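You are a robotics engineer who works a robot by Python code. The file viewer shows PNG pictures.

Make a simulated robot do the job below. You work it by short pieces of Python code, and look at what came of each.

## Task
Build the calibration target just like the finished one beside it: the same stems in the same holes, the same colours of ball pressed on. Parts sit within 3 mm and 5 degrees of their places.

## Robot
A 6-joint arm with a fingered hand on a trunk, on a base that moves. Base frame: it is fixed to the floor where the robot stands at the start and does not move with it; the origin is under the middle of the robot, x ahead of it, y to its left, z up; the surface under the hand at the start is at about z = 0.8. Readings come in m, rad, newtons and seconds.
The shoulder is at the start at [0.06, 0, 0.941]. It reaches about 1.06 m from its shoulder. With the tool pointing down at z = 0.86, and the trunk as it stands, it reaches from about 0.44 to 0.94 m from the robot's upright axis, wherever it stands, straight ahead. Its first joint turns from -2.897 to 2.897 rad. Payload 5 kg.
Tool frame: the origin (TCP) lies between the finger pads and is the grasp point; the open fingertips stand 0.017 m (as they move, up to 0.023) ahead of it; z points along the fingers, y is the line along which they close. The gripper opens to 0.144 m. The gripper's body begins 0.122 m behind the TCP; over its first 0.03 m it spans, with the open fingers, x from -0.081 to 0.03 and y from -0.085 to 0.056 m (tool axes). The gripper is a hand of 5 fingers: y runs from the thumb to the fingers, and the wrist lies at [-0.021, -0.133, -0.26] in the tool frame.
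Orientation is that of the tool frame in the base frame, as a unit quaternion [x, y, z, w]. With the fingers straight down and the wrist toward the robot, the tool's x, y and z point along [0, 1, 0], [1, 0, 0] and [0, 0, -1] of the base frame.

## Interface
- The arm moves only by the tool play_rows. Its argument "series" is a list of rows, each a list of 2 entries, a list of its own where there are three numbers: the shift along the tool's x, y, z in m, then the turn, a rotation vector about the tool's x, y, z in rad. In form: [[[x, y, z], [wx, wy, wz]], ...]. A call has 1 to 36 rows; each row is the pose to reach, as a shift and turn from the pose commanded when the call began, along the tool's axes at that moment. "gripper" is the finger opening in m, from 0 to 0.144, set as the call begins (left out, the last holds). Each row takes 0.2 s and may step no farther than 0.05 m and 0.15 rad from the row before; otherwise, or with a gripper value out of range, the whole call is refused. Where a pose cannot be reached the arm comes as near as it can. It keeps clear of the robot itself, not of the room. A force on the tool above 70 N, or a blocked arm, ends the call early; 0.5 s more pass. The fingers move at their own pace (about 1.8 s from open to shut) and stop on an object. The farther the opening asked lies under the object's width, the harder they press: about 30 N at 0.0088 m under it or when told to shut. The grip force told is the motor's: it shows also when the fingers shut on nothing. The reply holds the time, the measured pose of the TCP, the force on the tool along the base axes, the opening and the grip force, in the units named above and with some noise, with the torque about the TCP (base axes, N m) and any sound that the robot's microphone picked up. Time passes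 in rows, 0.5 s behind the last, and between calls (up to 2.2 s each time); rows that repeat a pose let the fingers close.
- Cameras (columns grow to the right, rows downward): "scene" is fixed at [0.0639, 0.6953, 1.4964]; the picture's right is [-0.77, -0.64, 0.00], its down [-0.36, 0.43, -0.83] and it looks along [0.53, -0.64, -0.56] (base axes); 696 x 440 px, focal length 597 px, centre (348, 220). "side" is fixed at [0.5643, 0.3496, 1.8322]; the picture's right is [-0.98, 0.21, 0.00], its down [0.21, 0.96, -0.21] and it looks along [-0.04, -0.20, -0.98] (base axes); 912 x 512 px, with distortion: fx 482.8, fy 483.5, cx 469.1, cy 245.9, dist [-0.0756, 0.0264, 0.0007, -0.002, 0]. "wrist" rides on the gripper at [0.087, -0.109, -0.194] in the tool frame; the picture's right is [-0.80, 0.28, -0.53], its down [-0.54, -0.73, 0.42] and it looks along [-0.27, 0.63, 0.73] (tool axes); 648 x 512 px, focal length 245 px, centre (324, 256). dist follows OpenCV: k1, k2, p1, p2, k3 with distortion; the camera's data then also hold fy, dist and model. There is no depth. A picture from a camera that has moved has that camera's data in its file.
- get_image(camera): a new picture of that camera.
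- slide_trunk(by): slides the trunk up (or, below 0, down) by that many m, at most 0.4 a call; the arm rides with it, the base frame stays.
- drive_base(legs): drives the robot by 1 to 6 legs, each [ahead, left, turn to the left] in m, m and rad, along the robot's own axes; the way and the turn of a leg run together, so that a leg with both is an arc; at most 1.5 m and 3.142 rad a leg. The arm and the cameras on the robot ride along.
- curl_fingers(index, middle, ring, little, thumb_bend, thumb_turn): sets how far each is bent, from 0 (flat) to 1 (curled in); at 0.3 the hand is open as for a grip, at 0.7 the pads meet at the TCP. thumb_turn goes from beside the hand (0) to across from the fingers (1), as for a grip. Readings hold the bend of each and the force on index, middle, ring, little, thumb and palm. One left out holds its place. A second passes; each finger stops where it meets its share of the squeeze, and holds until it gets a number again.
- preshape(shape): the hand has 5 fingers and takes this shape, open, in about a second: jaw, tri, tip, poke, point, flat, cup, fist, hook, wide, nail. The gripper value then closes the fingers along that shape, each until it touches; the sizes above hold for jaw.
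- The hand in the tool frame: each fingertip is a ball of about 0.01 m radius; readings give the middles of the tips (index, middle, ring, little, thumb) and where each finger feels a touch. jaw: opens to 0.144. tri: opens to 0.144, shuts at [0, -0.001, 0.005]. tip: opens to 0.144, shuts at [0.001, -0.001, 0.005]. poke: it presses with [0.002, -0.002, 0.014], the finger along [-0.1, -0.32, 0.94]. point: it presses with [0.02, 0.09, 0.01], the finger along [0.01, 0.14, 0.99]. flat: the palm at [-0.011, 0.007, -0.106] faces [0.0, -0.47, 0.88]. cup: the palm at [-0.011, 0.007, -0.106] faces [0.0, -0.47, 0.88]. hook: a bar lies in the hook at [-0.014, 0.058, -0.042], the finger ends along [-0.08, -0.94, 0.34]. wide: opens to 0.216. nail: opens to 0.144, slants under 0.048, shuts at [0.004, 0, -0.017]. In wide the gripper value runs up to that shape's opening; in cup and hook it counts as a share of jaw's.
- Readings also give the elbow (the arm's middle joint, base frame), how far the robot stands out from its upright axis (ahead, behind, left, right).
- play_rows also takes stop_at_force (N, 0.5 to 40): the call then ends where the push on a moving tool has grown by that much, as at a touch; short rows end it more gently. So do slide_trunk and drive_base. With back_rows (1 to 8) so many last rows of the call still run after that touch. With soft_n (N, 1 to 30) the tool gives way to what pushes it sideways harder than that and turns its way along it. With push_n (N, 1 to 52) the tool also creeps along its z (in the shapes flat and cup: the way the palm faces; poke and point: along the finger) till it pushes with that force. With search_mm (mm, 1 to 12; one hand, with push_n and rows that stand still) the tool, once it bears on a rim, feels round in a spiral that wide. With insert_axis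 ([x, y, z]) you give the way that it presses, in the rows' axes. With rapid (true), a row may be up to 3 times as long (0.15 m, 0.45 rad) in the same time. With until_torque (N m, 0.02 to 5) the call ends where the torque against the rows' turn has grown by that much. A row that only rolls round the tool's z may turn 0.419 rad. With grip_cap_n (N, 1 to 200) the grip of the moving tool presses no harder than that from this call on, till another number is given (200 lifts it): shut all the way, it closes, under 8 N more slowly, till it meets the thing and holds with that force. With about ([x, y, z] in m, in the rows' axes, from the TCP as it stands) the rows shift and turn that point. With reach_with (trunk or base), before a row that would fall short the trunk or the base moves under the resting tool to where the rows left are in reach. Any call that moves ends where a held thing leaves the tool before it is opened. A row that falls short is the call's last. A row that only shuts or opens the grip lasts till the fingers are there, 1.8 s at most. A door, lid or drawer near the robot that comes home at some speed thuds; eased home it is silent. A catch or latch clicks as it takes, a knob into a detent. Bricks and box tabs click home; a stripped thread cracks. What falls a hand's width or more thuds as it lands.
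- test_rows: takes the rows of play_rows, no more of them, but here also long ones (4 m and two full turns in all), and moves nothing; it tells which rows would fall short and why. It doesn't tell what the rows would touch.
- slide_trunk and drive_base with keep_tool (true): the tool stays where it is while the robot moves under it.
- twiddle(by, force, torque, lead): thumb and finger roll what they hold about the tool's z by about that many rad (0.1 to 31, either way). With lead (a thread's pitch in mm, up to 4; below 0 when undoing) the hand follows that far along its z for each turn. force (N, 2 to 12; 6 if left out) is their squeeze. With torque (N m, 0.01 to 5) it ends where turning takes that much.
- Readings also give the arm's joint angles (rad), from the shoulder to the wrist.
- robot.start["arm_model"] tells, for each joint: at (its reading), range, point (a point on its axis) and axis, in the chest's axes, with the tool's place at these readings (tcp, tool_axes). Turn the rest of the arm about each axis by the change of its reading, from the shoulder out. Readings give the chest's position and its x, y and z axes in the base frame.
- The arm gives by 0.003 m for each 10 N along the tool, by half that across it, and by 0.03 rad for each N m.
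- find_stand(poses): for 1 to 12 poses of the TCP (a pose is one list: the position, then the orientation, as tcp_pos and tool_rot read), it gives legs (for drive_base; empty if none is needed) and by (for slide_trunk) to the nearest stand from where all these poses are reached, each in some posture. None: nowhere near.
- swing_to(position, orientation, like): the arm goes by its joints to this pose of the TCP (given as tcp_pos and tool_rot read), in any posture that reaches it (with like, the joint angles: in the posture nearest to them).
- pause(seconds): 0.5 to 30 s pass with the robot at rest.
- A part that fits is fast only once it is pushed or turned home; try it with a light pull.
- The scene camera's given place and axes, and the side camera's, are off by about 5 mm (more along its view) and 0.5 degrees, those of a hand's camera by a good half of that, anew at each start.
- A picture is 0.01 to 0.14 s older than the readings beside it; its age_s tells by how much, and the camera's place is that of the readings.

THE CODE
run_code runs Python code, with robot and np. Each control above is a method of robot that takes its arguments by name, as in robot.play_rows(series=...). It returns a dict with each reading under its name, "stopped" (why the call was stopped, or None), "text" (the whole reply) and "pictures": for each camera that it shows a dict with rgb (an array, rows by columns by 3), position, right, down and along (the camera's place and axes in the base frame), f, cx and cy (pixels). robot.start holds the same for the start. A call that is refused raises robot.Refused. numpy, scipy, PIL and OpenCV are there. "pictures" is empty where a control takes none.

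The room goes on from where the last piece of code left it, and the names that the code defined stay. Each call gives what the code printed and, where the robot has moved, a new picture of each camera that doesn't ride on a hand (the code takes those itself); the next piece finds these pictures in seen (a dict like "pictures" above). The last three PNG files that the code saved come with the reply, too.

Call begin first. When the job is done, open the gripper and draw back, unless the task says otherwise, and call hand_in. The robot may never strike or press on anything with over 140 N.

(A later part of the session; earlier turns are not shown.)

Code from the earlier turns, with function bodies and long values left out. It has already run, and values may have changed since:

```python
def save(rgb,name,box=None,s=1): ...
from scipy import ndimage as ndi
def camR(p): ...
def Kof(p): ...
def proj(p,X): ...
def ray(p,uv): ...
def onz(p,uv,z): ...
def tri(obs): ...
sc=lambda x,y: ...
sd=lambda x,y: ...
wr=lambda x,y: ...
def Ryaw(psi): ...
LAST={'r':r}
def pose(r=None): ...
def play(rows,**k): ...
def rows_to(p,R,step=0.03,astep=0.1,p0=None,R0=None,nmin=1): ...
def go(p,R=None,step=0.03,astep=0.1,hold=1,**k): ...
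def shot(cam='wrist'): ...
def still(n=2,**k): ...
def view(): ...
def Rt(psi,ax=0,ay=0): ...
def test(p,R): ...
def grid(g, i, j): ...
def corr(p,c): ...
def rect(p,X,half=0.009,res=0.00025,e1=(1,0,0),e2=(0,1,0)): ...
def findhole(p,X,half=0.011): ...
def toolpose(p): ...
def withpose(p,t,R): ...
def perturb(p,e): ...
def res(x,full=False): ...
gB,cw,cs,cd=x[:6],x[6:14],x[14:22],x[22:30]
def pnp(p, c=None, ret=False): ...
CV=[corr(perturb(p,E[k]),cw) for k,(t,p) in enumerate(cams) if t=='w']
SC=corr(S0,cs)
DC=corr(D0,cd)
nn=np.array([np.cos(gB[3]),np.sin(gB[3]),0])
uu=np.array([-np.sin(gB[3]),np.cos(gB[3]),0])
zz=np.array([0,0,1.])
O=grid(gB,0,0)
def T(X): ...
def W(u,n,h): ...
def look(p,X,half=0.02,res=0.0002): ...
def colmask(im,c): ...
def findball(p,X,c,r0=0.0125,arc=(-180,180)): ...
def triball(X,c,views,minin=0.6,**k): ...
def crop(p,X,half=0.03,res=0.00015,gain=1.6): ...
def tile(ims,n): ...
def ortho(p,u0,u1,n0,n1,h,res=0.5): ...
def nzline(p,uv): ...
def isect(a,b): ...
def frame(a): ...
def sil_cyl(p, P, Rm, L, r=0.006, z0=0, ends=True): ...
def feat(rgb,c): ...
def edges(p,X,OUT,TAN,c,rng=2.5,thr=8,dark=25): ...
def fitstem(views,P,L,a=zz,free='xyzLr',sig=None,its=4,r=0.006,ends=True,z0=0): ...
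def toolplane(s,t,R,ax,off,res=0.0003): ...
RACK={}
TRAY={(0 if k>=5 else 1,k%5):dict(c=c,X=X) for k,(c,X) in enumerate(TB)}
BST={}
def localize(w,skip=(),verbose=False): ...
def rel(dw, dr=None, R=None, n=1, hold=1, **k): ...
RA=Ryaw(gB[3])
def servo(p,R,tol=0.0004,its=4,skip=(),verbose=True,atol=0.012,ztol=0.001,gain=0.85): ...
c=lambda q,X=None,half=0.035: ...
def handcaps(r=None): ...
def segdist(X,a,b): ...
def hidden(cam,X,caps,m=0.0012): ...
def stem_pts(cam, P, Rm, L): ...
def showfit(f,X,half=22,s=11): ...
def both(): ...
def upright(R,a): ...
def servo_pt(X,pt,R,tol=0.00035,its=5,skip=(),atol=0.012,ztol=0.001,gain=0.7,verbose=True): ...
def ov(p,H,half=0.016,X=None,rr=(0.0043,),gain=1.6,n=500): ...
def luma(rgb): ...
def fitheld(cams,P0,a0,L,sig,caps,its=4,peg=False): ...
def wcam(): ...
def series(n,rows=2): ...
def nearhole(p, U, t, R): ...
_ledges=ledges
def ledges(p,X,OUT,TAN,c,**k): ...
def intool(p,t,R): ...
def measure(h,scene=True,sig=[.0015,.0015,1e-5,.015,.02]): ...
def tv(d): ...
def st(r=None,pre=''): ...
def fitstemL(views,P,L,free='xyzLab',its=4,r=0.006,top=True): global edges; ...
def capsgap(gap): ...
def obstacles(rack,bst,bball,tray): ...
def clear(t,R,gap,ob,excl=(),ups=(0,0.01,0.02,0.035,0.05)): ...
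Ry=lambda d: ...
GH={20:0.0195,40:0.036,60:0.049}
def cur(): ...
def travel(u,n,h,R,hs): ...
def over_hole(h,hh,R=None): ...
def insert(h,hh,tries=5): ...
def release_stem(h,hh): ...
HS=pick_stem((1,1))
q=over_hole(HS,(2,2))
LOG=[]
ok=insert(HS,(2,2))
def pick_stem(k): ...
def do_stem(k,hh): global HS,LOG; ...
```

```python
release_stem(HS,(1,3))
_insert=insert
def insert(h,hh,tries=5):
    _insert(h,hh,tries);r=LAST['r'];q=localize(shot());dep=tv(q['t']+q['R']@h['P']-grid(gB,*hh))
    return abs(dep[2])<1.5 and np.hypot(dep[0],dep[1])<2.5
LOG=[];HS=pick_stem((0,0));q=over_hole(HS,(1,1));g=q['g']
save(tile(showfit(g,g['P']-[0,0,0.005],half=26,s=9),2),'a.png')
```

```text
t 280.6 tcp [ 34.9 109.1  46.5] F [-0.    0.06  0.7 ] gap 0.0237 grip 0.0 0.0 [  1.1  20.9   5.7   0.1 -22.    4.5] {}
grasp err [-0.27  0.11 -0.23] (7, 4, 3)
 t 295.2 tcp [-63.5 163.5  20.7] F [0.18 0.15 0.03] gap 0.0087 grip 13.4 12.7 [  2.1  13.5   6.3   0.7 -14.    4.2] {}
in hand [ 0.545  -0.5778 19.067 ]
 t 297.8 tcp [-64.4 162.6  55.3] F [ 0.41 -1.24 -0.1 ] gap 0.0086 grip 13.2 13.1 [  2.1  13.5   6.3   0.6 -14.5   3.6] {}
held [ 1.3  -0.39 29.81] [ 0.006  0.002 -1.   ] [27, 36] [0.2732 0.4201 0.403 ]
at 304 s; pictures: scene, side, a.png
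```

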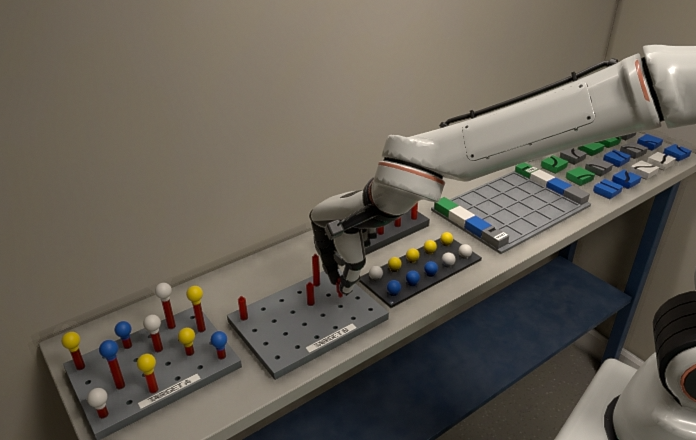

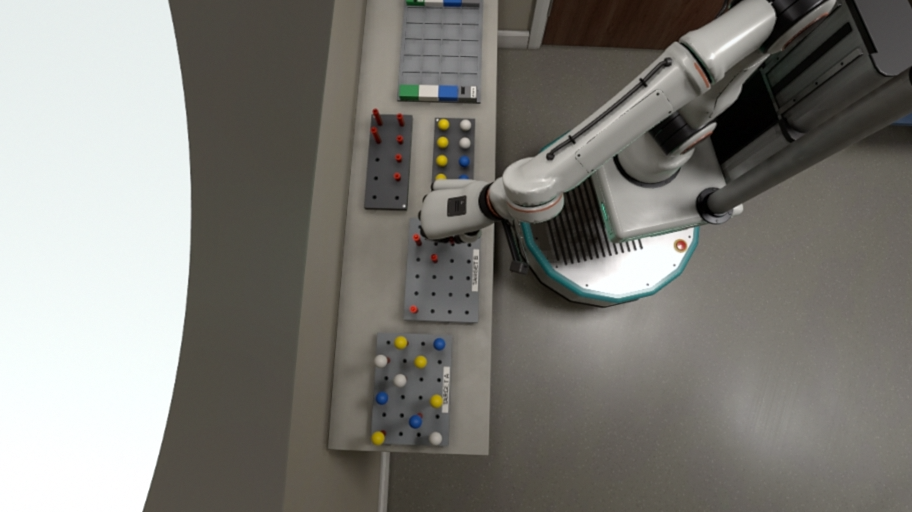

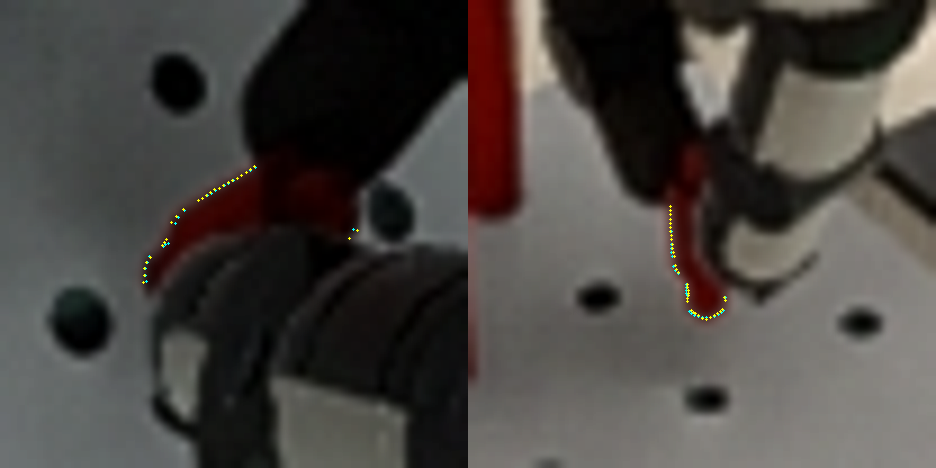

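```python
LOG=[];ok=insert(HS,(1,1));print(ok)
if ok: release_stem(HS,(1,1))
if LOG: save(tile(LOG,4),'a.png',None,0.7)
```

```text
try 0 6 [-0.24 -0.33  0.42] [-0.12 -0.27 29.81] [ 0.006  0.002 -1.   ] [21]
STOPPED: stopped in row 3: the force on the tool changed by as much as was asked; the commanded pose now lies on the row's line, as far along as the tool got
  tip [ 0.04 -0.23  1.37] t 309.3 tcp [35.7 35.1 30.6] F [0.19 0.78 0.  ] gap 0.0095 grip 13.3 13.3 [  1.7  14.6   6.2   2.6 -14.5   4.1] {}
 try 1 4 [ 0.26 -0.31 -0.27] [ 1.23 -1.09 29.8 ] [ 0.008  0.008 -1.   ] [4, 14]
  tip [ 0.01 -0.2  -5.3 ] t 314.7 tcp [34.  37.9 23.4] F [-0.51  0.85  0.1 ] gap 0.0087 grip 13.0 12.6 [  2.6  14.3   4.7   1.2 -13.8   3.7] {}
STOPPED: stopped in row 7: the force on the tool changed by as much as was asked; the commanded pose now lies on the row's line, as far along as the tool got
  shoulder [ 0.29 -0.42  0.34] t 316.7 tcp [34.6 36.8 19. ] F [0.15 0.99 0.4 ] gap 0.0087 grip 13.5 13.0 [  2.6  14.3   4.7  -0.1 -15.2   3.7] {}
True
 t 319.7 tcp [34.6 36.7 18.8] F [-0.08  0.17  0.06] gap 0.0229 grip 0.0 0.0 [  0.8  21.2   6.1  -0.5 -21.9   3.8] {}
at 322 s; pictures: scene, side, a.png
```

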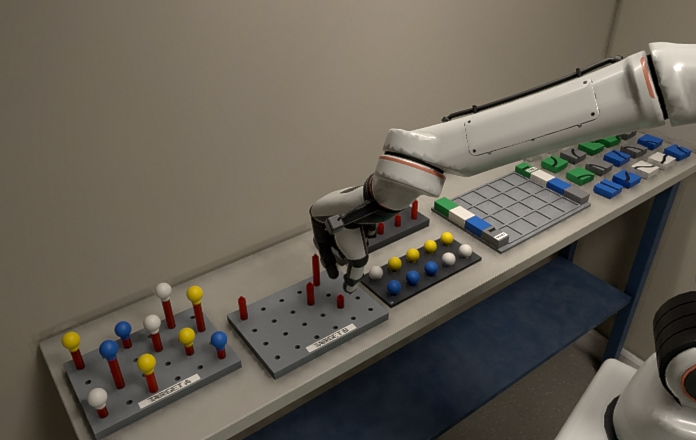

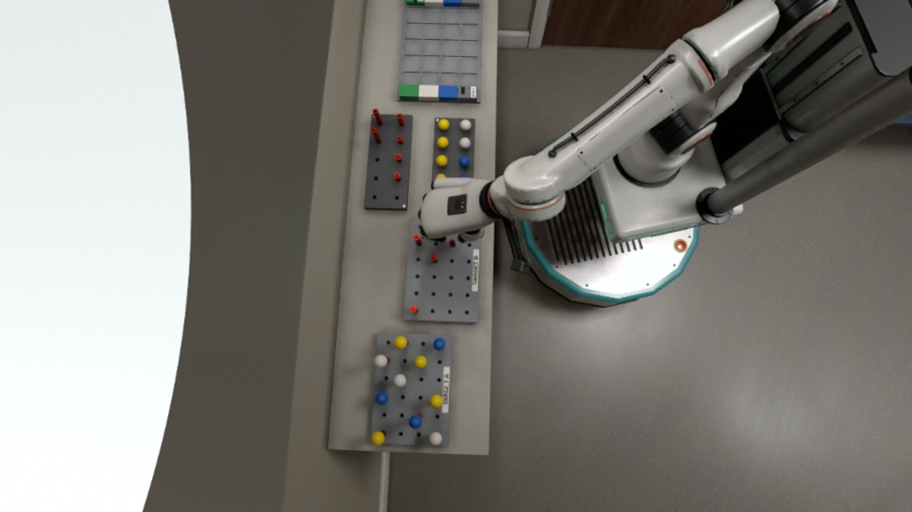

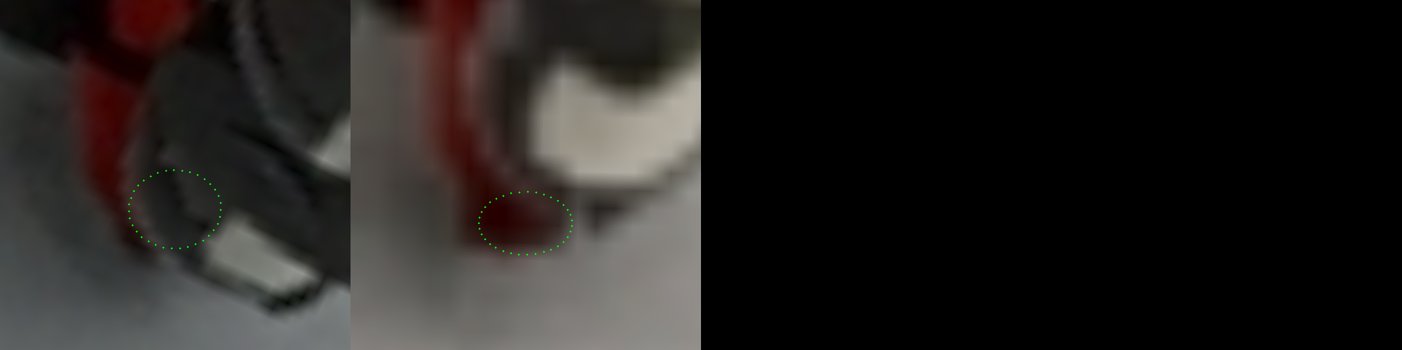

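```python
_ledges.__defaults__=(2.5,9,None)
if do_stem((0,1),(5,0)): do_stem((1,3),(0,2))
```

```text
grasp err [ 0.29 -0.31 -0.34] (5, 5, 1)
 t 332.7 tcp [-109.2  164.6   19.8] F [-0.53  0.05  0.23] gap 0.0099 grip 13.0 12.9 [  2.8  13.3   5.7   0.2 -15.    3.8] {}
in hand [ 0.8938 -1.5998 18.9996]
 t 335.0 tcp [-108.   163.7   55.3] F [-0.24  0.27  0.2 ] gap 0.0087 grip 13.2 13.1 [  2.8  13.3   5.7   1.4 -15.3   4.8] {}
held [ 0.87 -1.63 29.66] [ 0.015  0.012 -1.   ] [29, 34] [0.213  0.3941 0.3752]
 try 0 3 [-0.26 -0.17  0.17] [ 2.48 -1.82 29.66] [ 0.001  0.017 -1.   ] [18, 20]
  tip [ 0.68 -0.47 -4.46] t 346.7 tcp [176.9   1.9  24.5] F [-0.12 -0.07 -0.2 ] gap 0.0092 grip 13.6 13.4 [  2.   13.9   6.4   1.1 -14.7   3.3] {}
STOPPED: stopped in row 7: the force on the tool changed by as much as was asked; the commanded pose now lies on the row's line, as far along as the tool got
  shoulder [ 1.13 -0.8   0.62] t 348.6 tcp [178.9  -0.3  18.8] F [-1.12  0.9   2.3 ] gap 0.0094 grip 14.1 13.1 [  2.   13.9   6.4   1.1 -14.7   3.3] {}
ok True
 t 351.6 tcp [178.8  -0.1  18.3] F [0.26 0.02 0.21] gap 0.0235 grip 0.0 0.0 [  0.7  21.    6.2  -0.2 -21.7   3.9] {}
grasp err [-0.45  0.82 -0.05] (0, 1, 3)
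 t 369.2 tcp [-196.7  213.2   48.2] F [0.46 0.8  0.55] gap 0.0079 grip 13.8 13.0 [  1.5  11.6   6.1  -0.5 -16.5   3.9] {}
in hand [ 0.4939 -0.5311 47.5763]
 t 371.7 tcp [-195.9  215.4   84.6] F [ 0.58  0.68 -1.1 ] gap 0.0079 grip 13.5 13.5 [  1.5  11.6   6.1   0.7 -15.9   3.6] {}
held [-0.54 -1.55 58.94] [ 0.013 -0.008 -1.   ] [64, 91] [0.5365 0.7261 0.3421]
 try 0 4 [-0.12 -0.35 -0.01] [ 0.55 -1.79 58.94] [ 0.011 -0.006 -1.   ] [49, 76]
STOPPED: stopped in row 4: the force on the tool changed by as much as was asked; the commanded pose now lies on the row's line, as far along as the tool got
  tip [0.3  0.52 1.1 ] t 384.3 tcp [-0.1 74.9 59.7] F [-0.44 -0.51 -0.4 ] gap 0.0098 grip 13.8 13.8 [  1.6  13.1   5.    3.2 -16.    3.3] {}
 try 1 1 [ 0.21 -0.26  0.65] [ 1.   -2.36 58.94] [ 0.015 -0.01  -1.   ] [57, 75]
  tip [-0.04  0.48 -4.91] t 387.4 tcp [-0.5 75.3 54.2] F [ 0.19 -0.05 -0.1 ] gap 0.0087 grip 13.4 13.3 [  1.6  13.1   5.    1.3 -15.7   3.3] {}
STOPPED: stopped in row 7: the force on the tool changed by as much as was asked; the commanded pose now lies on the row's line, as far along as the tool got
  shoulder [ 0.42 -0.44  0.21] t 389.4 tcp [-1.1 73.8 47.5] F [0.61 0.78 0.5 ] gap 0.0084 grip 14.2 14.1 [  1.6  13.1   5.   -0.6 -16.3   4.1] {}
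ok True
 t 392.3 tcp [-1.1 73.8 47.3] F [0.01 0.1  0.38] gap 0.0233 grip 0.0 0.0 [  1.5  21.3   5.9   0.  -22.2   3.2] {}
at 394 s; pictures: scene, side, a.png, b.png
```

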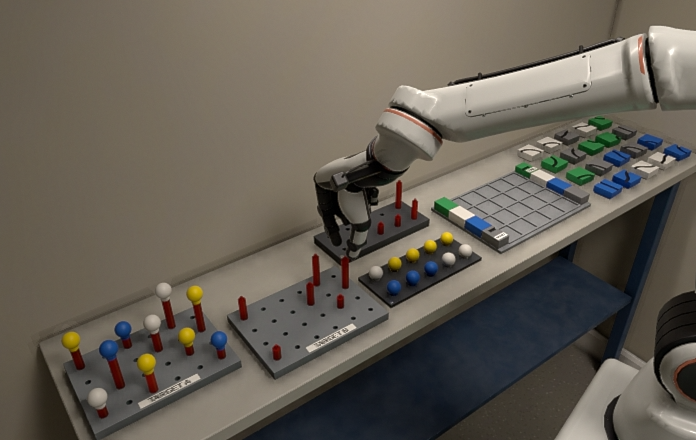

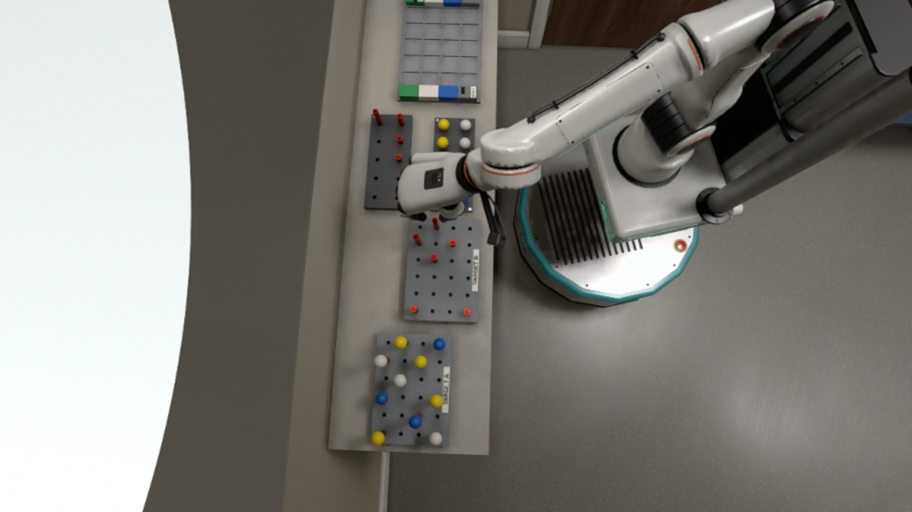

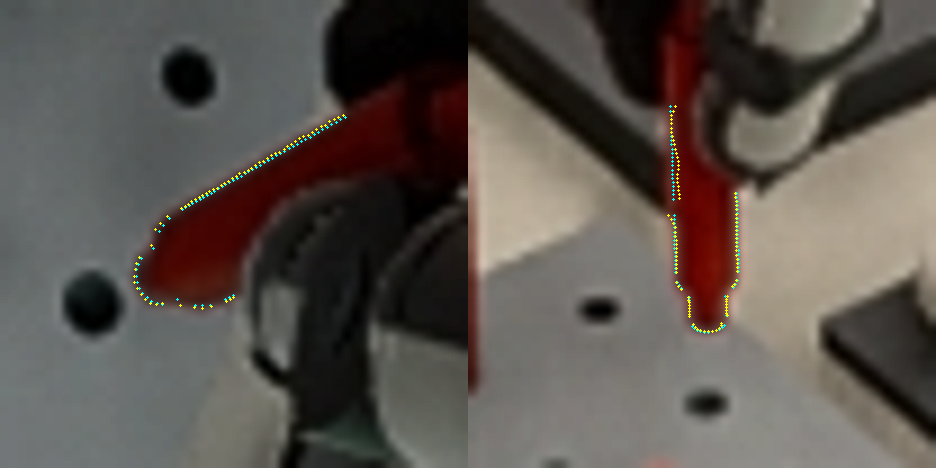

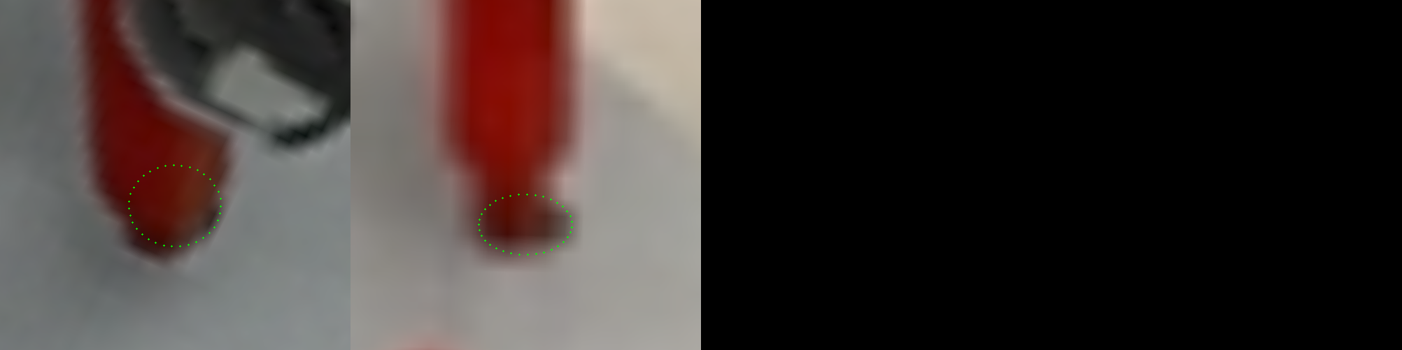

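```python
if do_stem((1,4),(4,1)): do_stem((0,2),(0,0))
```

```text
grasp err [0.08 0.02 0.32] (0, 0, 3)
 t 407.1 tcp [-241.1  214.7   48.3] F [ 0.13  0.26 -0.19] gap 0.01 grip 13.3 12.7 [  2.   11.5   5.5   0.  -16.6   4.5] {}
in hand [ 0.6991 -1.1405 48.0166]
 t 409.4 tcp [-240.4  215.1   83.9] F [-0.15  0.24  0.  ] gap 0.01 grip 13.0 12.8 [  2.   11.5   5.5   0.  -16.6   4.5] {}
held [ 1.43 -2.72 58.67] [ 0.017  0.004 -1.   ] [70, 92] [0.3146 0.4946 0.3132]
 try 0 2 [0.16 0.31 0.1 ] [ 1.43 -2.81 58.66] [ 0.018  0.005 -1.   ] [55, 78]
  tip [-0.5   0.04 -4.96] t 421.9 tcp [142.9  39.5  52.8] F [-0.17  0.15 -0.3 ] gap 0.0089 grip 13.0 13.1 [  1.8  12.9   6.2   0.3 -15.4   4.2] {}
STOPPED: stopped in row 6: the force on the tool changed by as much as was asked; the commanded pose now lies on the row's line, as far along as the tool got
  shoulder [ 0.65 -0.86  0.62] t 423.7 tcp [143.3  38.3  47.5] F [0.41 0.41 1.1 ] gap 0.009 grip 13.4 13.3 [  0.8  13.6   6.5   0.3 -15.4   4.2] {}
ok True
 t 427.0 tcp [143.3  38.3  47.2] F [0.07 0.11 0.26] gap 0.0207 grip 0.0 0.0 [  0.2  20.4   5.9   0.  -22.9   4.1] {}
grasp err [ 0.09 -0.23 -0.59] (1, 5, 0)
 t 439.6 tcp [-152.3  164.7   20.9] F [-0.05  0.53  0.16] gap 0.0091 grip 13.9 13.1 [  2.5  12.4   5.5   0.6 -16.6   3.9] {}
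in hand [ 0.8533 -1.0716 19.5234]
 t 442.2 tcp [-152.4  163.3   54.7] F [ 0.24  0.97 -0.4 ] gap 0.009 grip 13.4 13.4 [  2.5  12.4   5.5   0.6 -16.6   3.9] {}
held [ 0.51 -1.6  30.24] [ 0.01  -0.003 -1.   ] [25, 36] [0.2659 0.4116 0.422 ]
 try 0 4 [-0.03 -0.01  0.66] [ 0.63 -2.54 30.24] [ 0.01   0.002 -1.   ] [13, 23]
  tip [ 0.33  0.08 -5.43] t 453.7 tcp [-0.6  2.4 24.8] F [-0.17 -0.27  0.1 ] gap 0.009 grip 13.3 13.4 [  2.5  12.4   5.5   0.6 -16.6   3.9] {}
STOPPED: stopped in row 7: the force on the tool changed by as much as was asked; the commanded pose now lies on the row's line, as far along as the tool got
  shoulder [ 0.27 -0.51 -0.36] t 455.8 tcp [-0.7  1.9 18.6] F [-0.02  0.73  1.7 ] gap 0.009 grip 14.1 13.4 [  2.5  12.4   5.5   0.6 -16.6   3.9] {}
ok True
 t 458.9 tcp [-0.6  1.8 18.2] F [-0.02  0.23  0.56] gap 0.0206 grip 0.0 0.0 [  1.   21.    5.7  -0.3 -21.6   4.8] {}
at 461 s; pictures: scene, side, a.png
```

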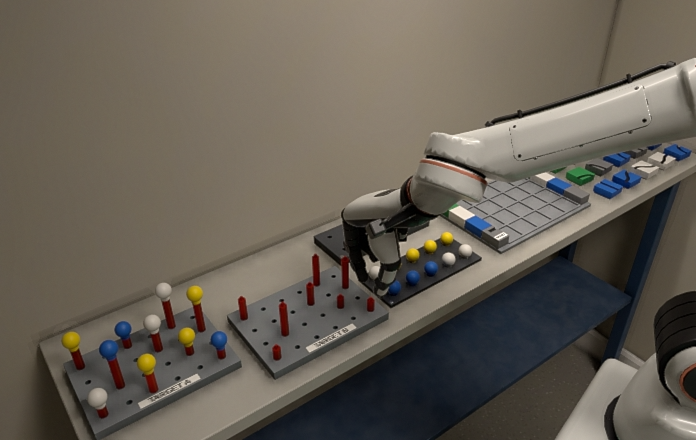

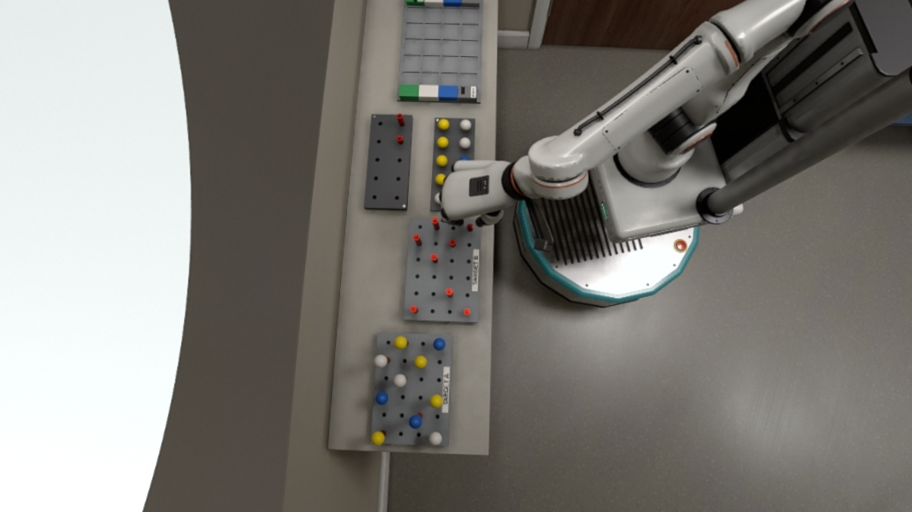

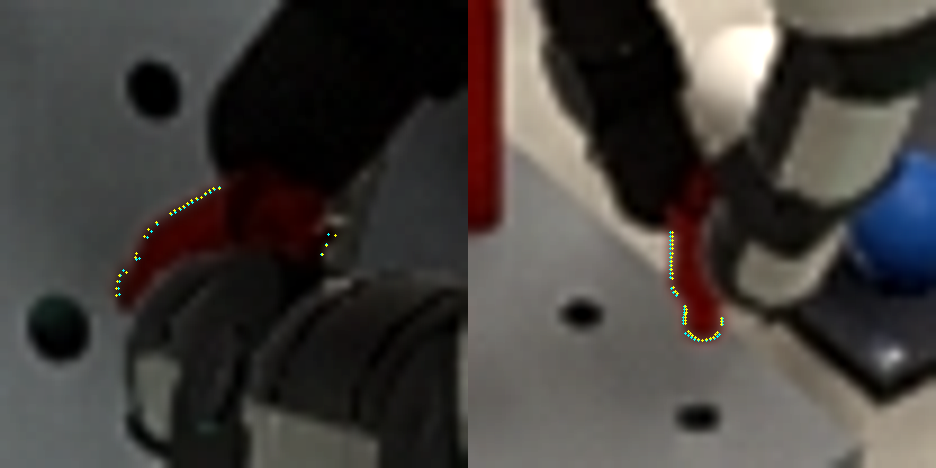

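```python
if do_stem((0,3),(3,3)): do_stem((0,4),(3,0))
```

```text
grasp err [-0.34  0.08  0.67] (1, 5, 0)
 t 472.7 tcp [-196.5  164.5   18.3] F [-0.38  0.27 -0.12] gap 0.0092 grip 13.9 13.5 [  2.1  13.7   5.9   0.8 -14.    4.6] {}
in hand [ 1.1314 -0.6568 18.1695]
 t 474.9 tcp [-196.6  163.1   54.9] F [-0.05  1.04 -0.9 ] gap 0.0092 grip 13.8 13.5 [  2.1  13.7   5.9   0.8 -14.    4.6] {}
held [ 2.14 -0.36 28.46] [-0.001 -0.008 -1.   ] [26, 21] [0.281  0.4562 0.5387]
 try 0 6 [ 0.92 -0.31  0.  ] [ 1.78 -1.58 28.46] [ 0.007  0.004 -1.   ] [19, 20]
  tip [-0.22 -0.64 -4.72] t 489.4 tcp [105.5 109.3  22.5] F [-0.15 -0.17  0.6 ] gap 0.0091 grip 14.0 13.4 [  1.   12.4   4.9  -0.1 -14.9   3.9] {}
STOPPED: stopped in row 7: the force on the tool changed by as much as was asked; the commanded pose now lies on the row's line, as far along as the tool got
  shoulder [ 0.72  0.02 -0.01] t 491.3 tcp [106.2 108.9  17.6] F [-0.73  0.39  0.8 ] gap 0.0094 grip 14.1 14.0 [  1.   12.4   4.9  -0.1 -14.9   3.9] {}
ok True
 t 494.1 tcp [106.4 109.   17.2] F [ 0.05 -0.06  0.57] gap 0.0204 grip 0.0 0.0 [  1.   20.5   6.   -0.5 -21.7   3.5] {}
grasp err [0.02 0.49 0.53] (0, 4, 0)
 t 507.6 tcp [-241.2  163.4   35. ] F [0.08 0.77 0.13] gap 0.0083 grip 14.9 13.8 [  2.   13.8   5.4   0.4 -15.4   4. ] {}
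in hand [ 0.7035 -0.45   34.7903]
 t 509.9 tcp [-240.5  163.1   71.7] F [ 0.46 -0.63  0.1 ] gap 0.0083 grip 14.4 14.3 [  2.   13.8   5.4   0.4 -15.4   4. ] {}
held [ 1.12 -2.01 45.52] [ 0.006  0.021 -1.   ] [49, 64] [0.2119 0.3639 0.3433]
 try 0 3 [0.13 0.26 0.4 ] [ 1.22 -2.32 45.52] [ 0.005  0.024 -1.   ] [34, 50]
  tip [ 0.16  0.55 -5.14] t 521.8 tcp [106.6   1.8  40.9] F [ 0.19  0.36 -0.4 ] gap 0.0085 grip 14.7 14.5 [  1.   13.3   6.4   1.  -14.8   3.9] {}
STOPPED: stopped in row 7: the force on the tool changed by as much as was asked; the commanded pose now lies on the row's line, as far along as the tool got
  shoulder [ 0.97 -0.58  0.2 ] t 523.7 tcp [108.1   2.1  33.6] F [ 0.29 -0.9   0.4 ] gap 0.0084 grip 14.8 14.3 [  1.   13.3   6.4   0.6 -15.3   4.9] {}
ok True
 t 526.7 tcp [108.1   2.1  33.5] F [0.01 0.04 0.42] gap 0.0204 grip 0.0 0.1 [  1.4  20.6   5.6  -0.1 -22.1   3.9] {}
at 529 s; pictures: scene, side, a.png
```

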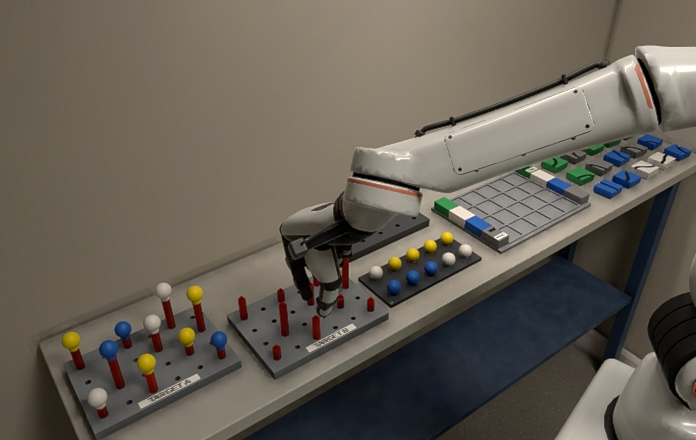

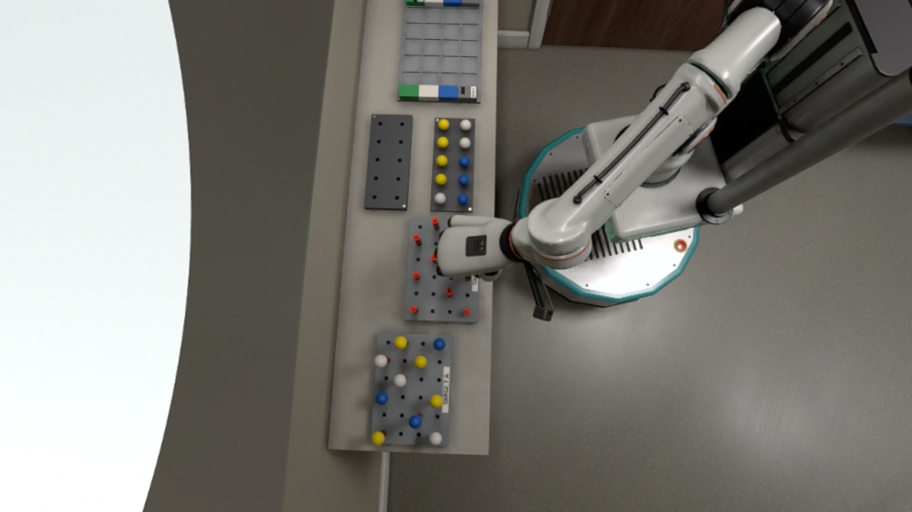

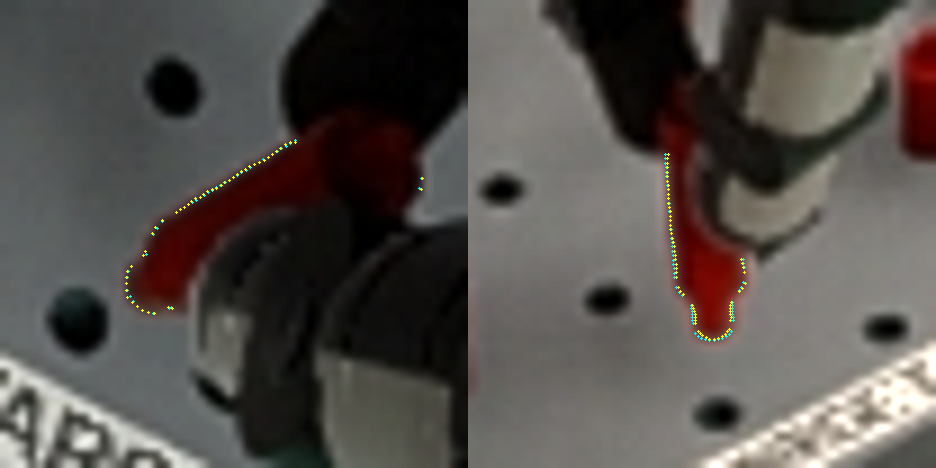

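```python
HOLES=[grid(gB,i,j) for i in range(6) for j in range(4) if (i,j) not in BST]
ALLH=[grid(gB,i,j) for i in range(6) for j in range(4)]
go(W(108,0,120),RA,step=0.015)
vs=[]
for p_,dps in(((60,40,115),0),((130,60,115),35),((60,80,115),-40),((-30,60,115),0),((-60,100,115),35),((-120,80,100),0),((-200,80,100),0),((-100,120,100),-30)):
    go(W(*p_),Ry(dps),hold=3);vs.append(localize(shot()));print(vs[-1]['info'])
sc_=corr(shot('scene'),cs);dc_=corr(shot('side'),cd)
for k,s in BST.items():
    Hh=grid(gB,*k);f=fitstemL(vs+[sc_],Hh,s['L']/1000,'xyzLrab');f2=fitstemL(vs+[sc_],Hh,s['L']/1000,'xyr')
    print(k,s['L'],tv(f['P']-Hh),round(f['L']*1000,1),f['a'].round(3),f['nv'],round(f['med'],2),'|',tv(f2['P']-Hh));s['P']=f2['P']
# plate check with the fixed cameras
for nm,c0,c1 in(('scene',SC,sc_),('side',DC,dc_)):
    d=[(findhole(c1,Hh),findhole(c0,Hh)) for Hh in HOLES];d=np.array([tv(a[0]-b[0]) for a,b in d if a and b]);print(nm,len(d),np.median(d,0))
save(tile([v['rgb'] for v in vs],4),'a.png',None,0.75)
```

```text
(13, 5, 0, array([-1.3, -0.6, -0.2,  0.6,  0.8, -2.6]), array([0.15, 0.1 , 0.15]))
(12, 1, 0, array([ 0.1,  0.5, -0.6,  0.8,  0.3, -0. ]), array([0.16, 0.14, 0.17]))
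(12, 0, 0, array([ 0.4, -1.3, -0.5, -0.4,  1.1, -0.8]), array([0.19, 0.16, 0.16]))
(14, 7, 0, array([-0. , -1. , -0. ,  0.1, -0.3, -0.5]), array([0.14, 0.11, 0.11]))
(14, 7, 0, array([ 0.4,  0.3,  1.1,  0.4, -1.5,  0.7]), array([0.17, 0.11, 0.18]))
(11, 7, 0, array([-0. ,  0.4,  0.4,  1.4, -1.6, -0.2]), array([0.16, 0.12, 0.19]))
(4, 9, 0, array([-0.2,  0. ,  0.1,  1.4, -0.6,  0.2]), array([0.17, 0.17, 0.33]))
(5, 7, 0, array([-0.2, -0.1,  0.1, -0.2,  0.2, -1.5]), array([0.16, 0.13, 0.21]))
(5, 3) 40 [-0.19 -0.18  0.03] 39.9 [ 0.    -0.001  1.   ] 7 0.1 | [-0.21 -0.16  0.  ]
(2, 2) 40 [ 0.22 -0.18  0.18] 39.3 [0.002 0.002 1.   ] 9 0.09 | [ 0.27 -0.16  0.  ]
(1, 3) 60 [ 0.28 -0.05  0.18] 59.6 [0.001 0.001 1.   ] 9 0.1 | [ 0.3  -0.03  0.  ]
(1, 1) 20 [ 0.14 -0.26  0.4 ] 18.5 [0.008 0.007 1.   ] 9 0.11 | [ 0.18 -0.21  0.  ]
(5, 0) 20 [ 0.33 -0.19  0.34] 19.0 [-0.004 -0.002  1.   ] 6 0.11 | [ 0.29 -0.2   0.  ]
(0, 2) 60 [ 0.02 -0.17  0.12] 59.8 [ 0. -0.  1.] 9 0.11 | [ 0.01 -0.16  0.  ]
(4, 1) 60 [ 0.36 -0.05  0.05] 59.5 [-0.     0.001  1.   ] 7 0.09 | [ 0.38 -0.07  0.  ]
(0, 0) 20 [ 0.25 -0.31  0.58] 18.5 [ 0.002 -0.003  1.   ] 9 0.14 | [ 0.22 -0.29  0.  ]
(3, 3) 20 [0.26 0.32 0.18] 19.5 [0.005 0.005 1.   ] 8 0.08 | [0.31 0.34 0.  ]
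(3, 0) 40 [ 0.29 -0.16  0.  ] 39.2 [0.002 0.    1.   ] 7 0.15 | [ 0.29 -0.13  0.  ]
scene 14 [ 0.   -0.05  0.  ]
side 14 [ 0.02 -0.08  0.  ]
at 546 s; pictures: scene, side, a.png
```

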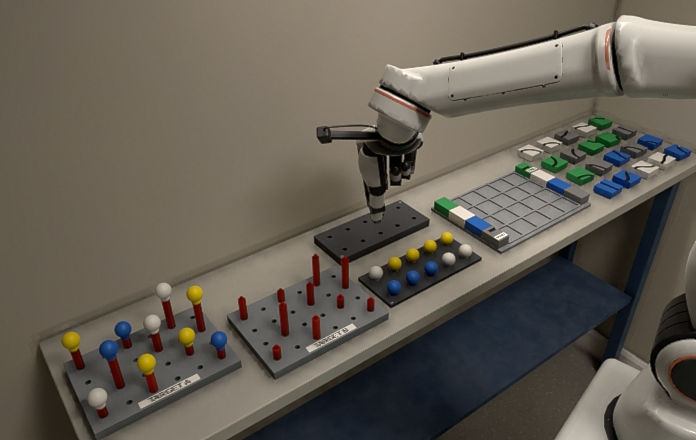

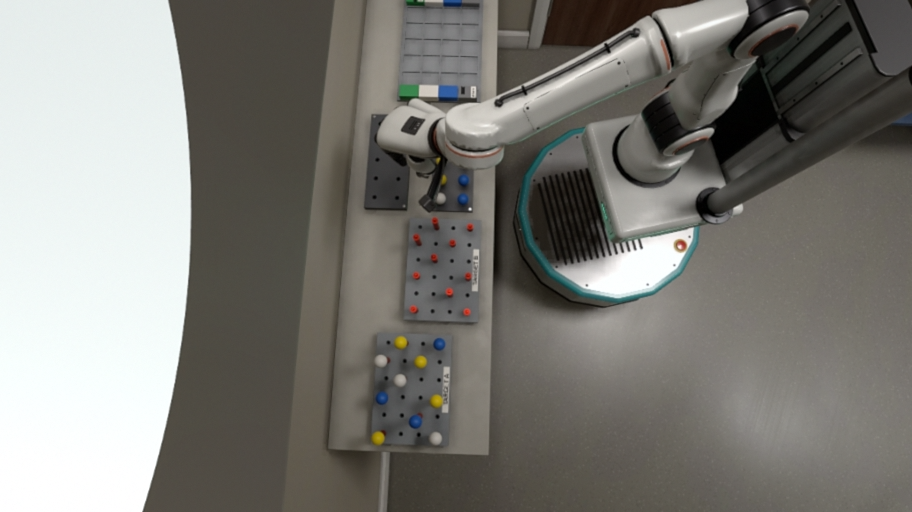

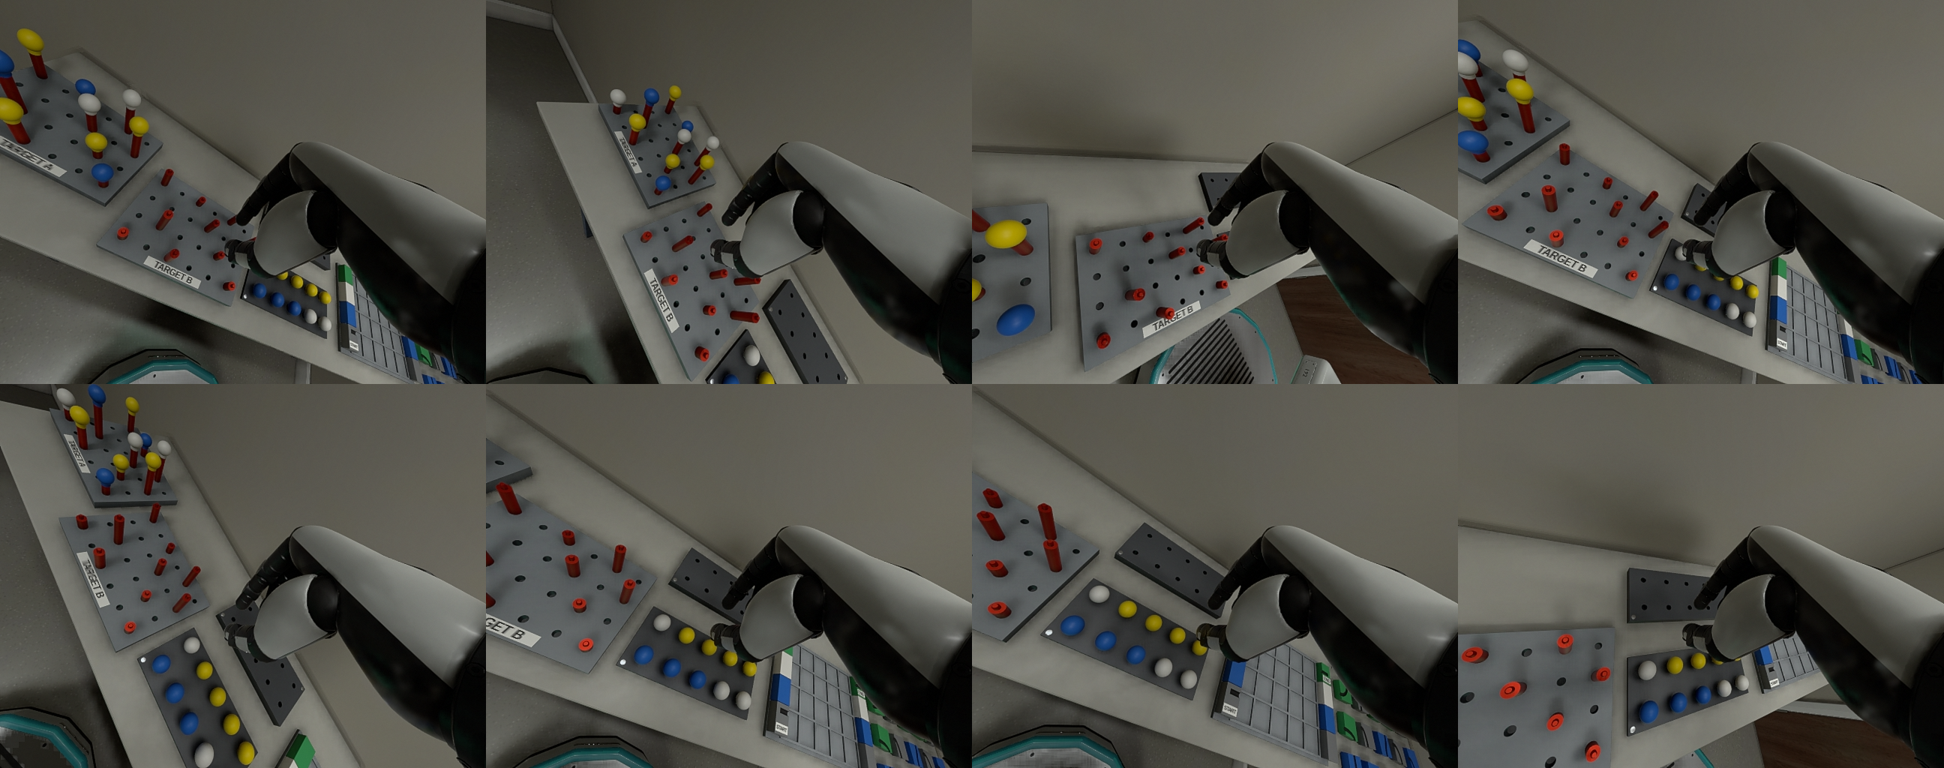

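```python
def findhole(p,X,half=0.011):
    if (X-p['position'])@p['along']<0.05: return None
    im,s=rect(p,X,half)
    if im is None: return None
    g=im.mean(2);bg=np.median(g)
    if bg<28 or (im[...,0]-im[...,1]).max()>40 and False: return None
    m=g<bg*0.72; m=ndi.binary_fill_holes(m); l,n=ndi.label(m);best=None
    for k in range(1,n+1):
        mk=l==k;A=mk.sum()*0.0625
        if not 35<A<75 or mk[0].any() or mk[-1].any() or mk[:,0].any() or mk[:,-1].any(): continue
        cy,cx=ndi.center_of_mass(mk); yy,xx=np.nonzero(mk); ev=np.linalg.eigvalsh(np.cov(xx,yy))
        if ev[1]/ev[0]>1.3: continue
        if np.abs(im[...,0]-im[...,1])[ndi.binary_dilation(mk,iterations=3)].max()>22: continue
        best=(X+np.array([s[0]+cx*0.00025,s[0]+cy*0.00025,0]),np.sqrt(A/np.pi)*2)
    return best
RH=[]
for n_ in(162.4,212.4):
    for k in range(5):
        X=W(-63.8-43.9*k,n_+0.2*k,0);ob=[]
        for v in vs+[sc_,dc_]:
            h=findhole(v,X)
            if h: ob.append((v,proj(v,h[0])[0]))
        if len(ob)>=3:
            Y,e=tri(ob);print(T(Y).round(2),len(ob),np.abs(e).max());RH.append(Y)
for k,b in TRAY.items():
    t=triball(b['X'],b['c'],CV+vs+[sc_,dc_],arc=(-130,130),minin=0.8);print(k,b['c'],T(t[0]).round(2),tv(t[0]-b['X']),t[1:]);b['X']=t[0]
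COL={(0,0):'b',(1,1):'y',(3,3):'b',(5,0):'w',(2,2):'w',(3,0):'y',(5,3):'y',(0,2):'y',(1,3):'w',(4,1):'b'}
BPLAN=[((0,0),(3,3)),((1,1),(1,1)),((0,1),(0,0)),((1,0),(5,0)),((1,2),(5,3)),((0,3),(2,2)),((1,3),(3,0)),((1,4),(0,2)),((0,4),(1,3)),((0,2),(4,1))]
tr_=dict(TRAY);bb={}
for k,hh in BPLAN:
    b=tr_.pop(k);assert b['c']==COL[hh];ob=obstacles({},BST,bb,tr_)
    f=lambda t:' '.join('%d:%.1f'%(d,clear(t,Ry(d),0.034,ob,excl=('B'+str(hh),))[0]) for d in(-30,-15,0,15,25,35,45,60))
    X=grid(gB,*hh)+zz*(BST[hh]['L']+17)/1000
    print(k,hh,'pick',f(b['X']+zz*.005));print('             put ',f(X+zz*.005));bb[hh]=X
```

```text
[-64.01 162.48  -0.27] 6 0.1
[-107.81  162.57    0.07] 7 0.2
[-151.71  162.75    0.22] 4 0.1
[-195.9   163.19   -0.26] 4 0.2
[-239.36  162.96    0.72] 3 0.1
[-63.8  212.27   0.05] 9 0.2
[-107.56  212.46    0.11] 7 0.2
[-151.66  212.8    -0.11] 4 0.2
(1, 0) w [-64.56  67.73   3.2 ] [0.03 0.04 0.02] (np.float64(0.012359973787468899), 13, np.float64(0.1))
(1, 1) y [-108.54   67.78    3.61] [-0.02  0.17 -0.48] (np.float64(0.011947913302859128), 10, np.float64(0.2))
(1, 2) y [-152.36   67.88    3.87] [-0.07  0.11 -0.12] (np.float64(0.0119631179172137), 13, np.float64(0.3))
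(1, 3) y [-195.95   67.91    4.46] [ 0.06  0.06 -0.09] (np.float64(0.011960538581050326), 13, np.float64(0.3))
(1, 4) y [-239.94   68.35    3.55] [ 0.13 -0.    0.05] (np.float64(0.011893232255355959), 11, np.float64(0.2))
(0, 0) b [-64.85  17.52   4.06] [ 0.    0.01 -0.13] (np.float64(0.011841861280851828), 21, np.float64(0.2))
(0, 1) b [-108.7    17.69    4.26] [-0.05  0.03 -0.14] (np.float64(0.011816598094982788), 20, np.float64(0.2))
(0, 2) b [-152.5    17.83    4.46] [0.04 0.03 0.05] (np.float64(0.01178494478762766), 18, np.float64(0.2))
(0, 3) w [-196.57   18.27    3.61] [-0.05 -0.   -0.01] (np.float64(0.012365416670107699), 16, np.float64(0.2))
(0, 4) w [-240.7    18.62    2.76] [-0.73  0.22 -0.85] (np.float64(0.012366350229824363), 10, np.float64(0.2))
(0, 0) (3, 3) pick -30:5.0 -15:-2.2 0:-4.7 15:-0.2 25:4.8 35:10.2 45:8.8 60:1.4
             put  -30:19.5 -15:20.6 0:19.5 15:11.9 25:7.3 35:2.8 45:0.6 60:4.0
(1, 1) (1, 1) pick -30:6.0 -15:-0.8 0:-4.1 15:-1.5 25:2.7 35:7.6 45:6.9 60:0.4
             put  -30:0.5 -15:7.7 0:11.8 15:10.7 25:5.3 35:0.8 45:-0.4 60:5.3
(0, 1) (0, 0) pick -30:10.2 -15:17.3 0:23.6 15:14.8 25:10.6 35:8.4 45:8.7 60:1.3
             put  -30:21.4 -15:13.5 0:11.7 15:5.0 25:-0.4 35:-4.2 45:-4.9 60:-0.0
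(1, 0) (5, 0) pick -30:25.2 -15:32.2 0:42.6 15:44.7 25:37.4 35:29.0 45:20.6 60:8.3
             put  -30:0.2 -15:7.6 0:13.0 15:12.9 25:13.8 35:14.6 45:15.8 60:20.7
(1, 2) (5, 3) pick -30:6.0 -15:-0.8 0:-4.1 15:-1.5 25:2.7 35:7.8 45:7.6 60:1.0
             put  -30:39.5 -15:40.9 0:31.9 15:25.6 25:23.9 35:22.4 45:15.3 60:6.8
(0, 3) (2, 2) pick -30:4.3 -15:-3.5 0:-6.4 15:-1.6 25:3.7 35:9.3 45:8.8 60:0.4
             put  -30:4.6 -15:12.9 0:19.2 15:13.6 25:10.7 35:9.0 45:8.5 60:10.0
(1, 3) (3, 0) pick -30:8.4 -15:14.3 0:23.1 15:17.5 25:12.7 35:9.5 45:8.6 60:1.8
             put  -30:20.4 -15:22.7 0:19.2 15:10.5 25:4.8 35:0.9 45:-0.3 60:4.8
(1, 4) (0, 2) pick -30:6.4 -15:-0.2 0:-3.6 15:-1.3 25:2.7 35:7.6 45:12.7 60:20.3
             put  -30:25.4 -15:28.3 0:24.5 15:18.8 25:15.9 35:13.6 45:13.1 60:15.6
(0, 4) (1, 3) pick -30:52.5 -15:62.6 0:69.8 15:63.1 25:57.2 35:50.3 45:43.7 60:35.0
             put  -30:10.0 -15:14.2 0:14.3 15:6.7 25:2.0 35:-1.6 45:-3.2 60:-0.6
(0, 2) (4, 1) pick -30:101.0 -15:112.5 0:123.6 15:111.8 25:104.7 35:98.7 45:94.0 60:89.9
             put  -30:25.4 -15:26.3 0:19.9 15:14.2 25:11.2 35:9.2 45:8.5 60:10.0
at 546 s; pictures: none, as the robot has not moved
```

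```python
HOLES=HOLES+[np.r_[X[:2],O[2]] for X in RH]
_nh=nearhole
for k,b in TRAY.items(): pass
BC=np.array([0.0008,-0.0006,0.0047])
RP=Ry(37)
def grip_ball(k,cap=12):
    b=TRAY[k];X=b['X'].copy();t=T(X);X=W(-64.7-43.9*k[1],(17.5 if k[0]==0 else 67.6)+0.2*k[1],4.0)
    X[:2]=0.5*(X[:2]+b['X'][:2]);u,n,_=T(X)
    if abs(LAST['r']['finger_gap']-0.034)>0.004: still(3,gripper=0.034)
    travel(u,n,48,RP,118)
    q=servo_pt(X+zz*0.030,BC,RP,tol=0.0008,its=3,ztol=0.003,verbose=False)
    r=rel(X+zz*0.001-q['t']-q['R']@BC,n=7,R=q['R'],stop_at_force=4);assert not r['stopped']
    q=servo_pt(X,BC,RP,tol=0.0005,ztol=0.0007,its=5,skip=[('b',k)],verbose=False);print('grasp err',tv(q['err']),q['info'][:3]);st()
    s0=corr(shot('scene'),cs)
    r=still(6,gripper=0.0,grip_cap_n=cap);r=still(2);st();print(r.get('touch'))
    assert 0.017<r['finger_gap']<0.027 and r['finger forces'][0]>cap*0.5
    q1=localize(shot(),[('b',k)]);s1=corr(shot('scene'),cs)
    h=dict(C=q1['R'].T@(X-q1['t']),a=q1['R'].T@zz,c=b['c'],k=k);print('in hand',h['C']*1000)
    h['pics']=[crop(p,X,0.035,0.00016) for p in(q,q1,s0,s1)]
    return h
HB=grip_ball((0,0))
save(tile(HB['pics'],2),'a.png')
```

```text
grasp err [-0.33  0.07  0.54] (14, 4, 0)
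 t 562.9 tcp [-64.8  18.3   7.2] F [0.13 0.46 0.09] gap 0.0296 grip 0.0 0.1 [  0.1  27.1   6.2   0.2 -28.3   5.3] {}
 t 565.4 tcp [-64.9  18.4   7.2] F [-0.08  0.12  0.25] gap 0.0181 grip 11.5 11.2 [  1.1  17.6   5.8   0.4 -21.7   3.8] {}
[[0.0011, 0.0114, 0.0064], None, None, None, [0.0002, -0.0129, 0.006]]
in hand [ 0.6756 -0.687   4.1948]
at 565 s; pictures: scene, side, a.png
```

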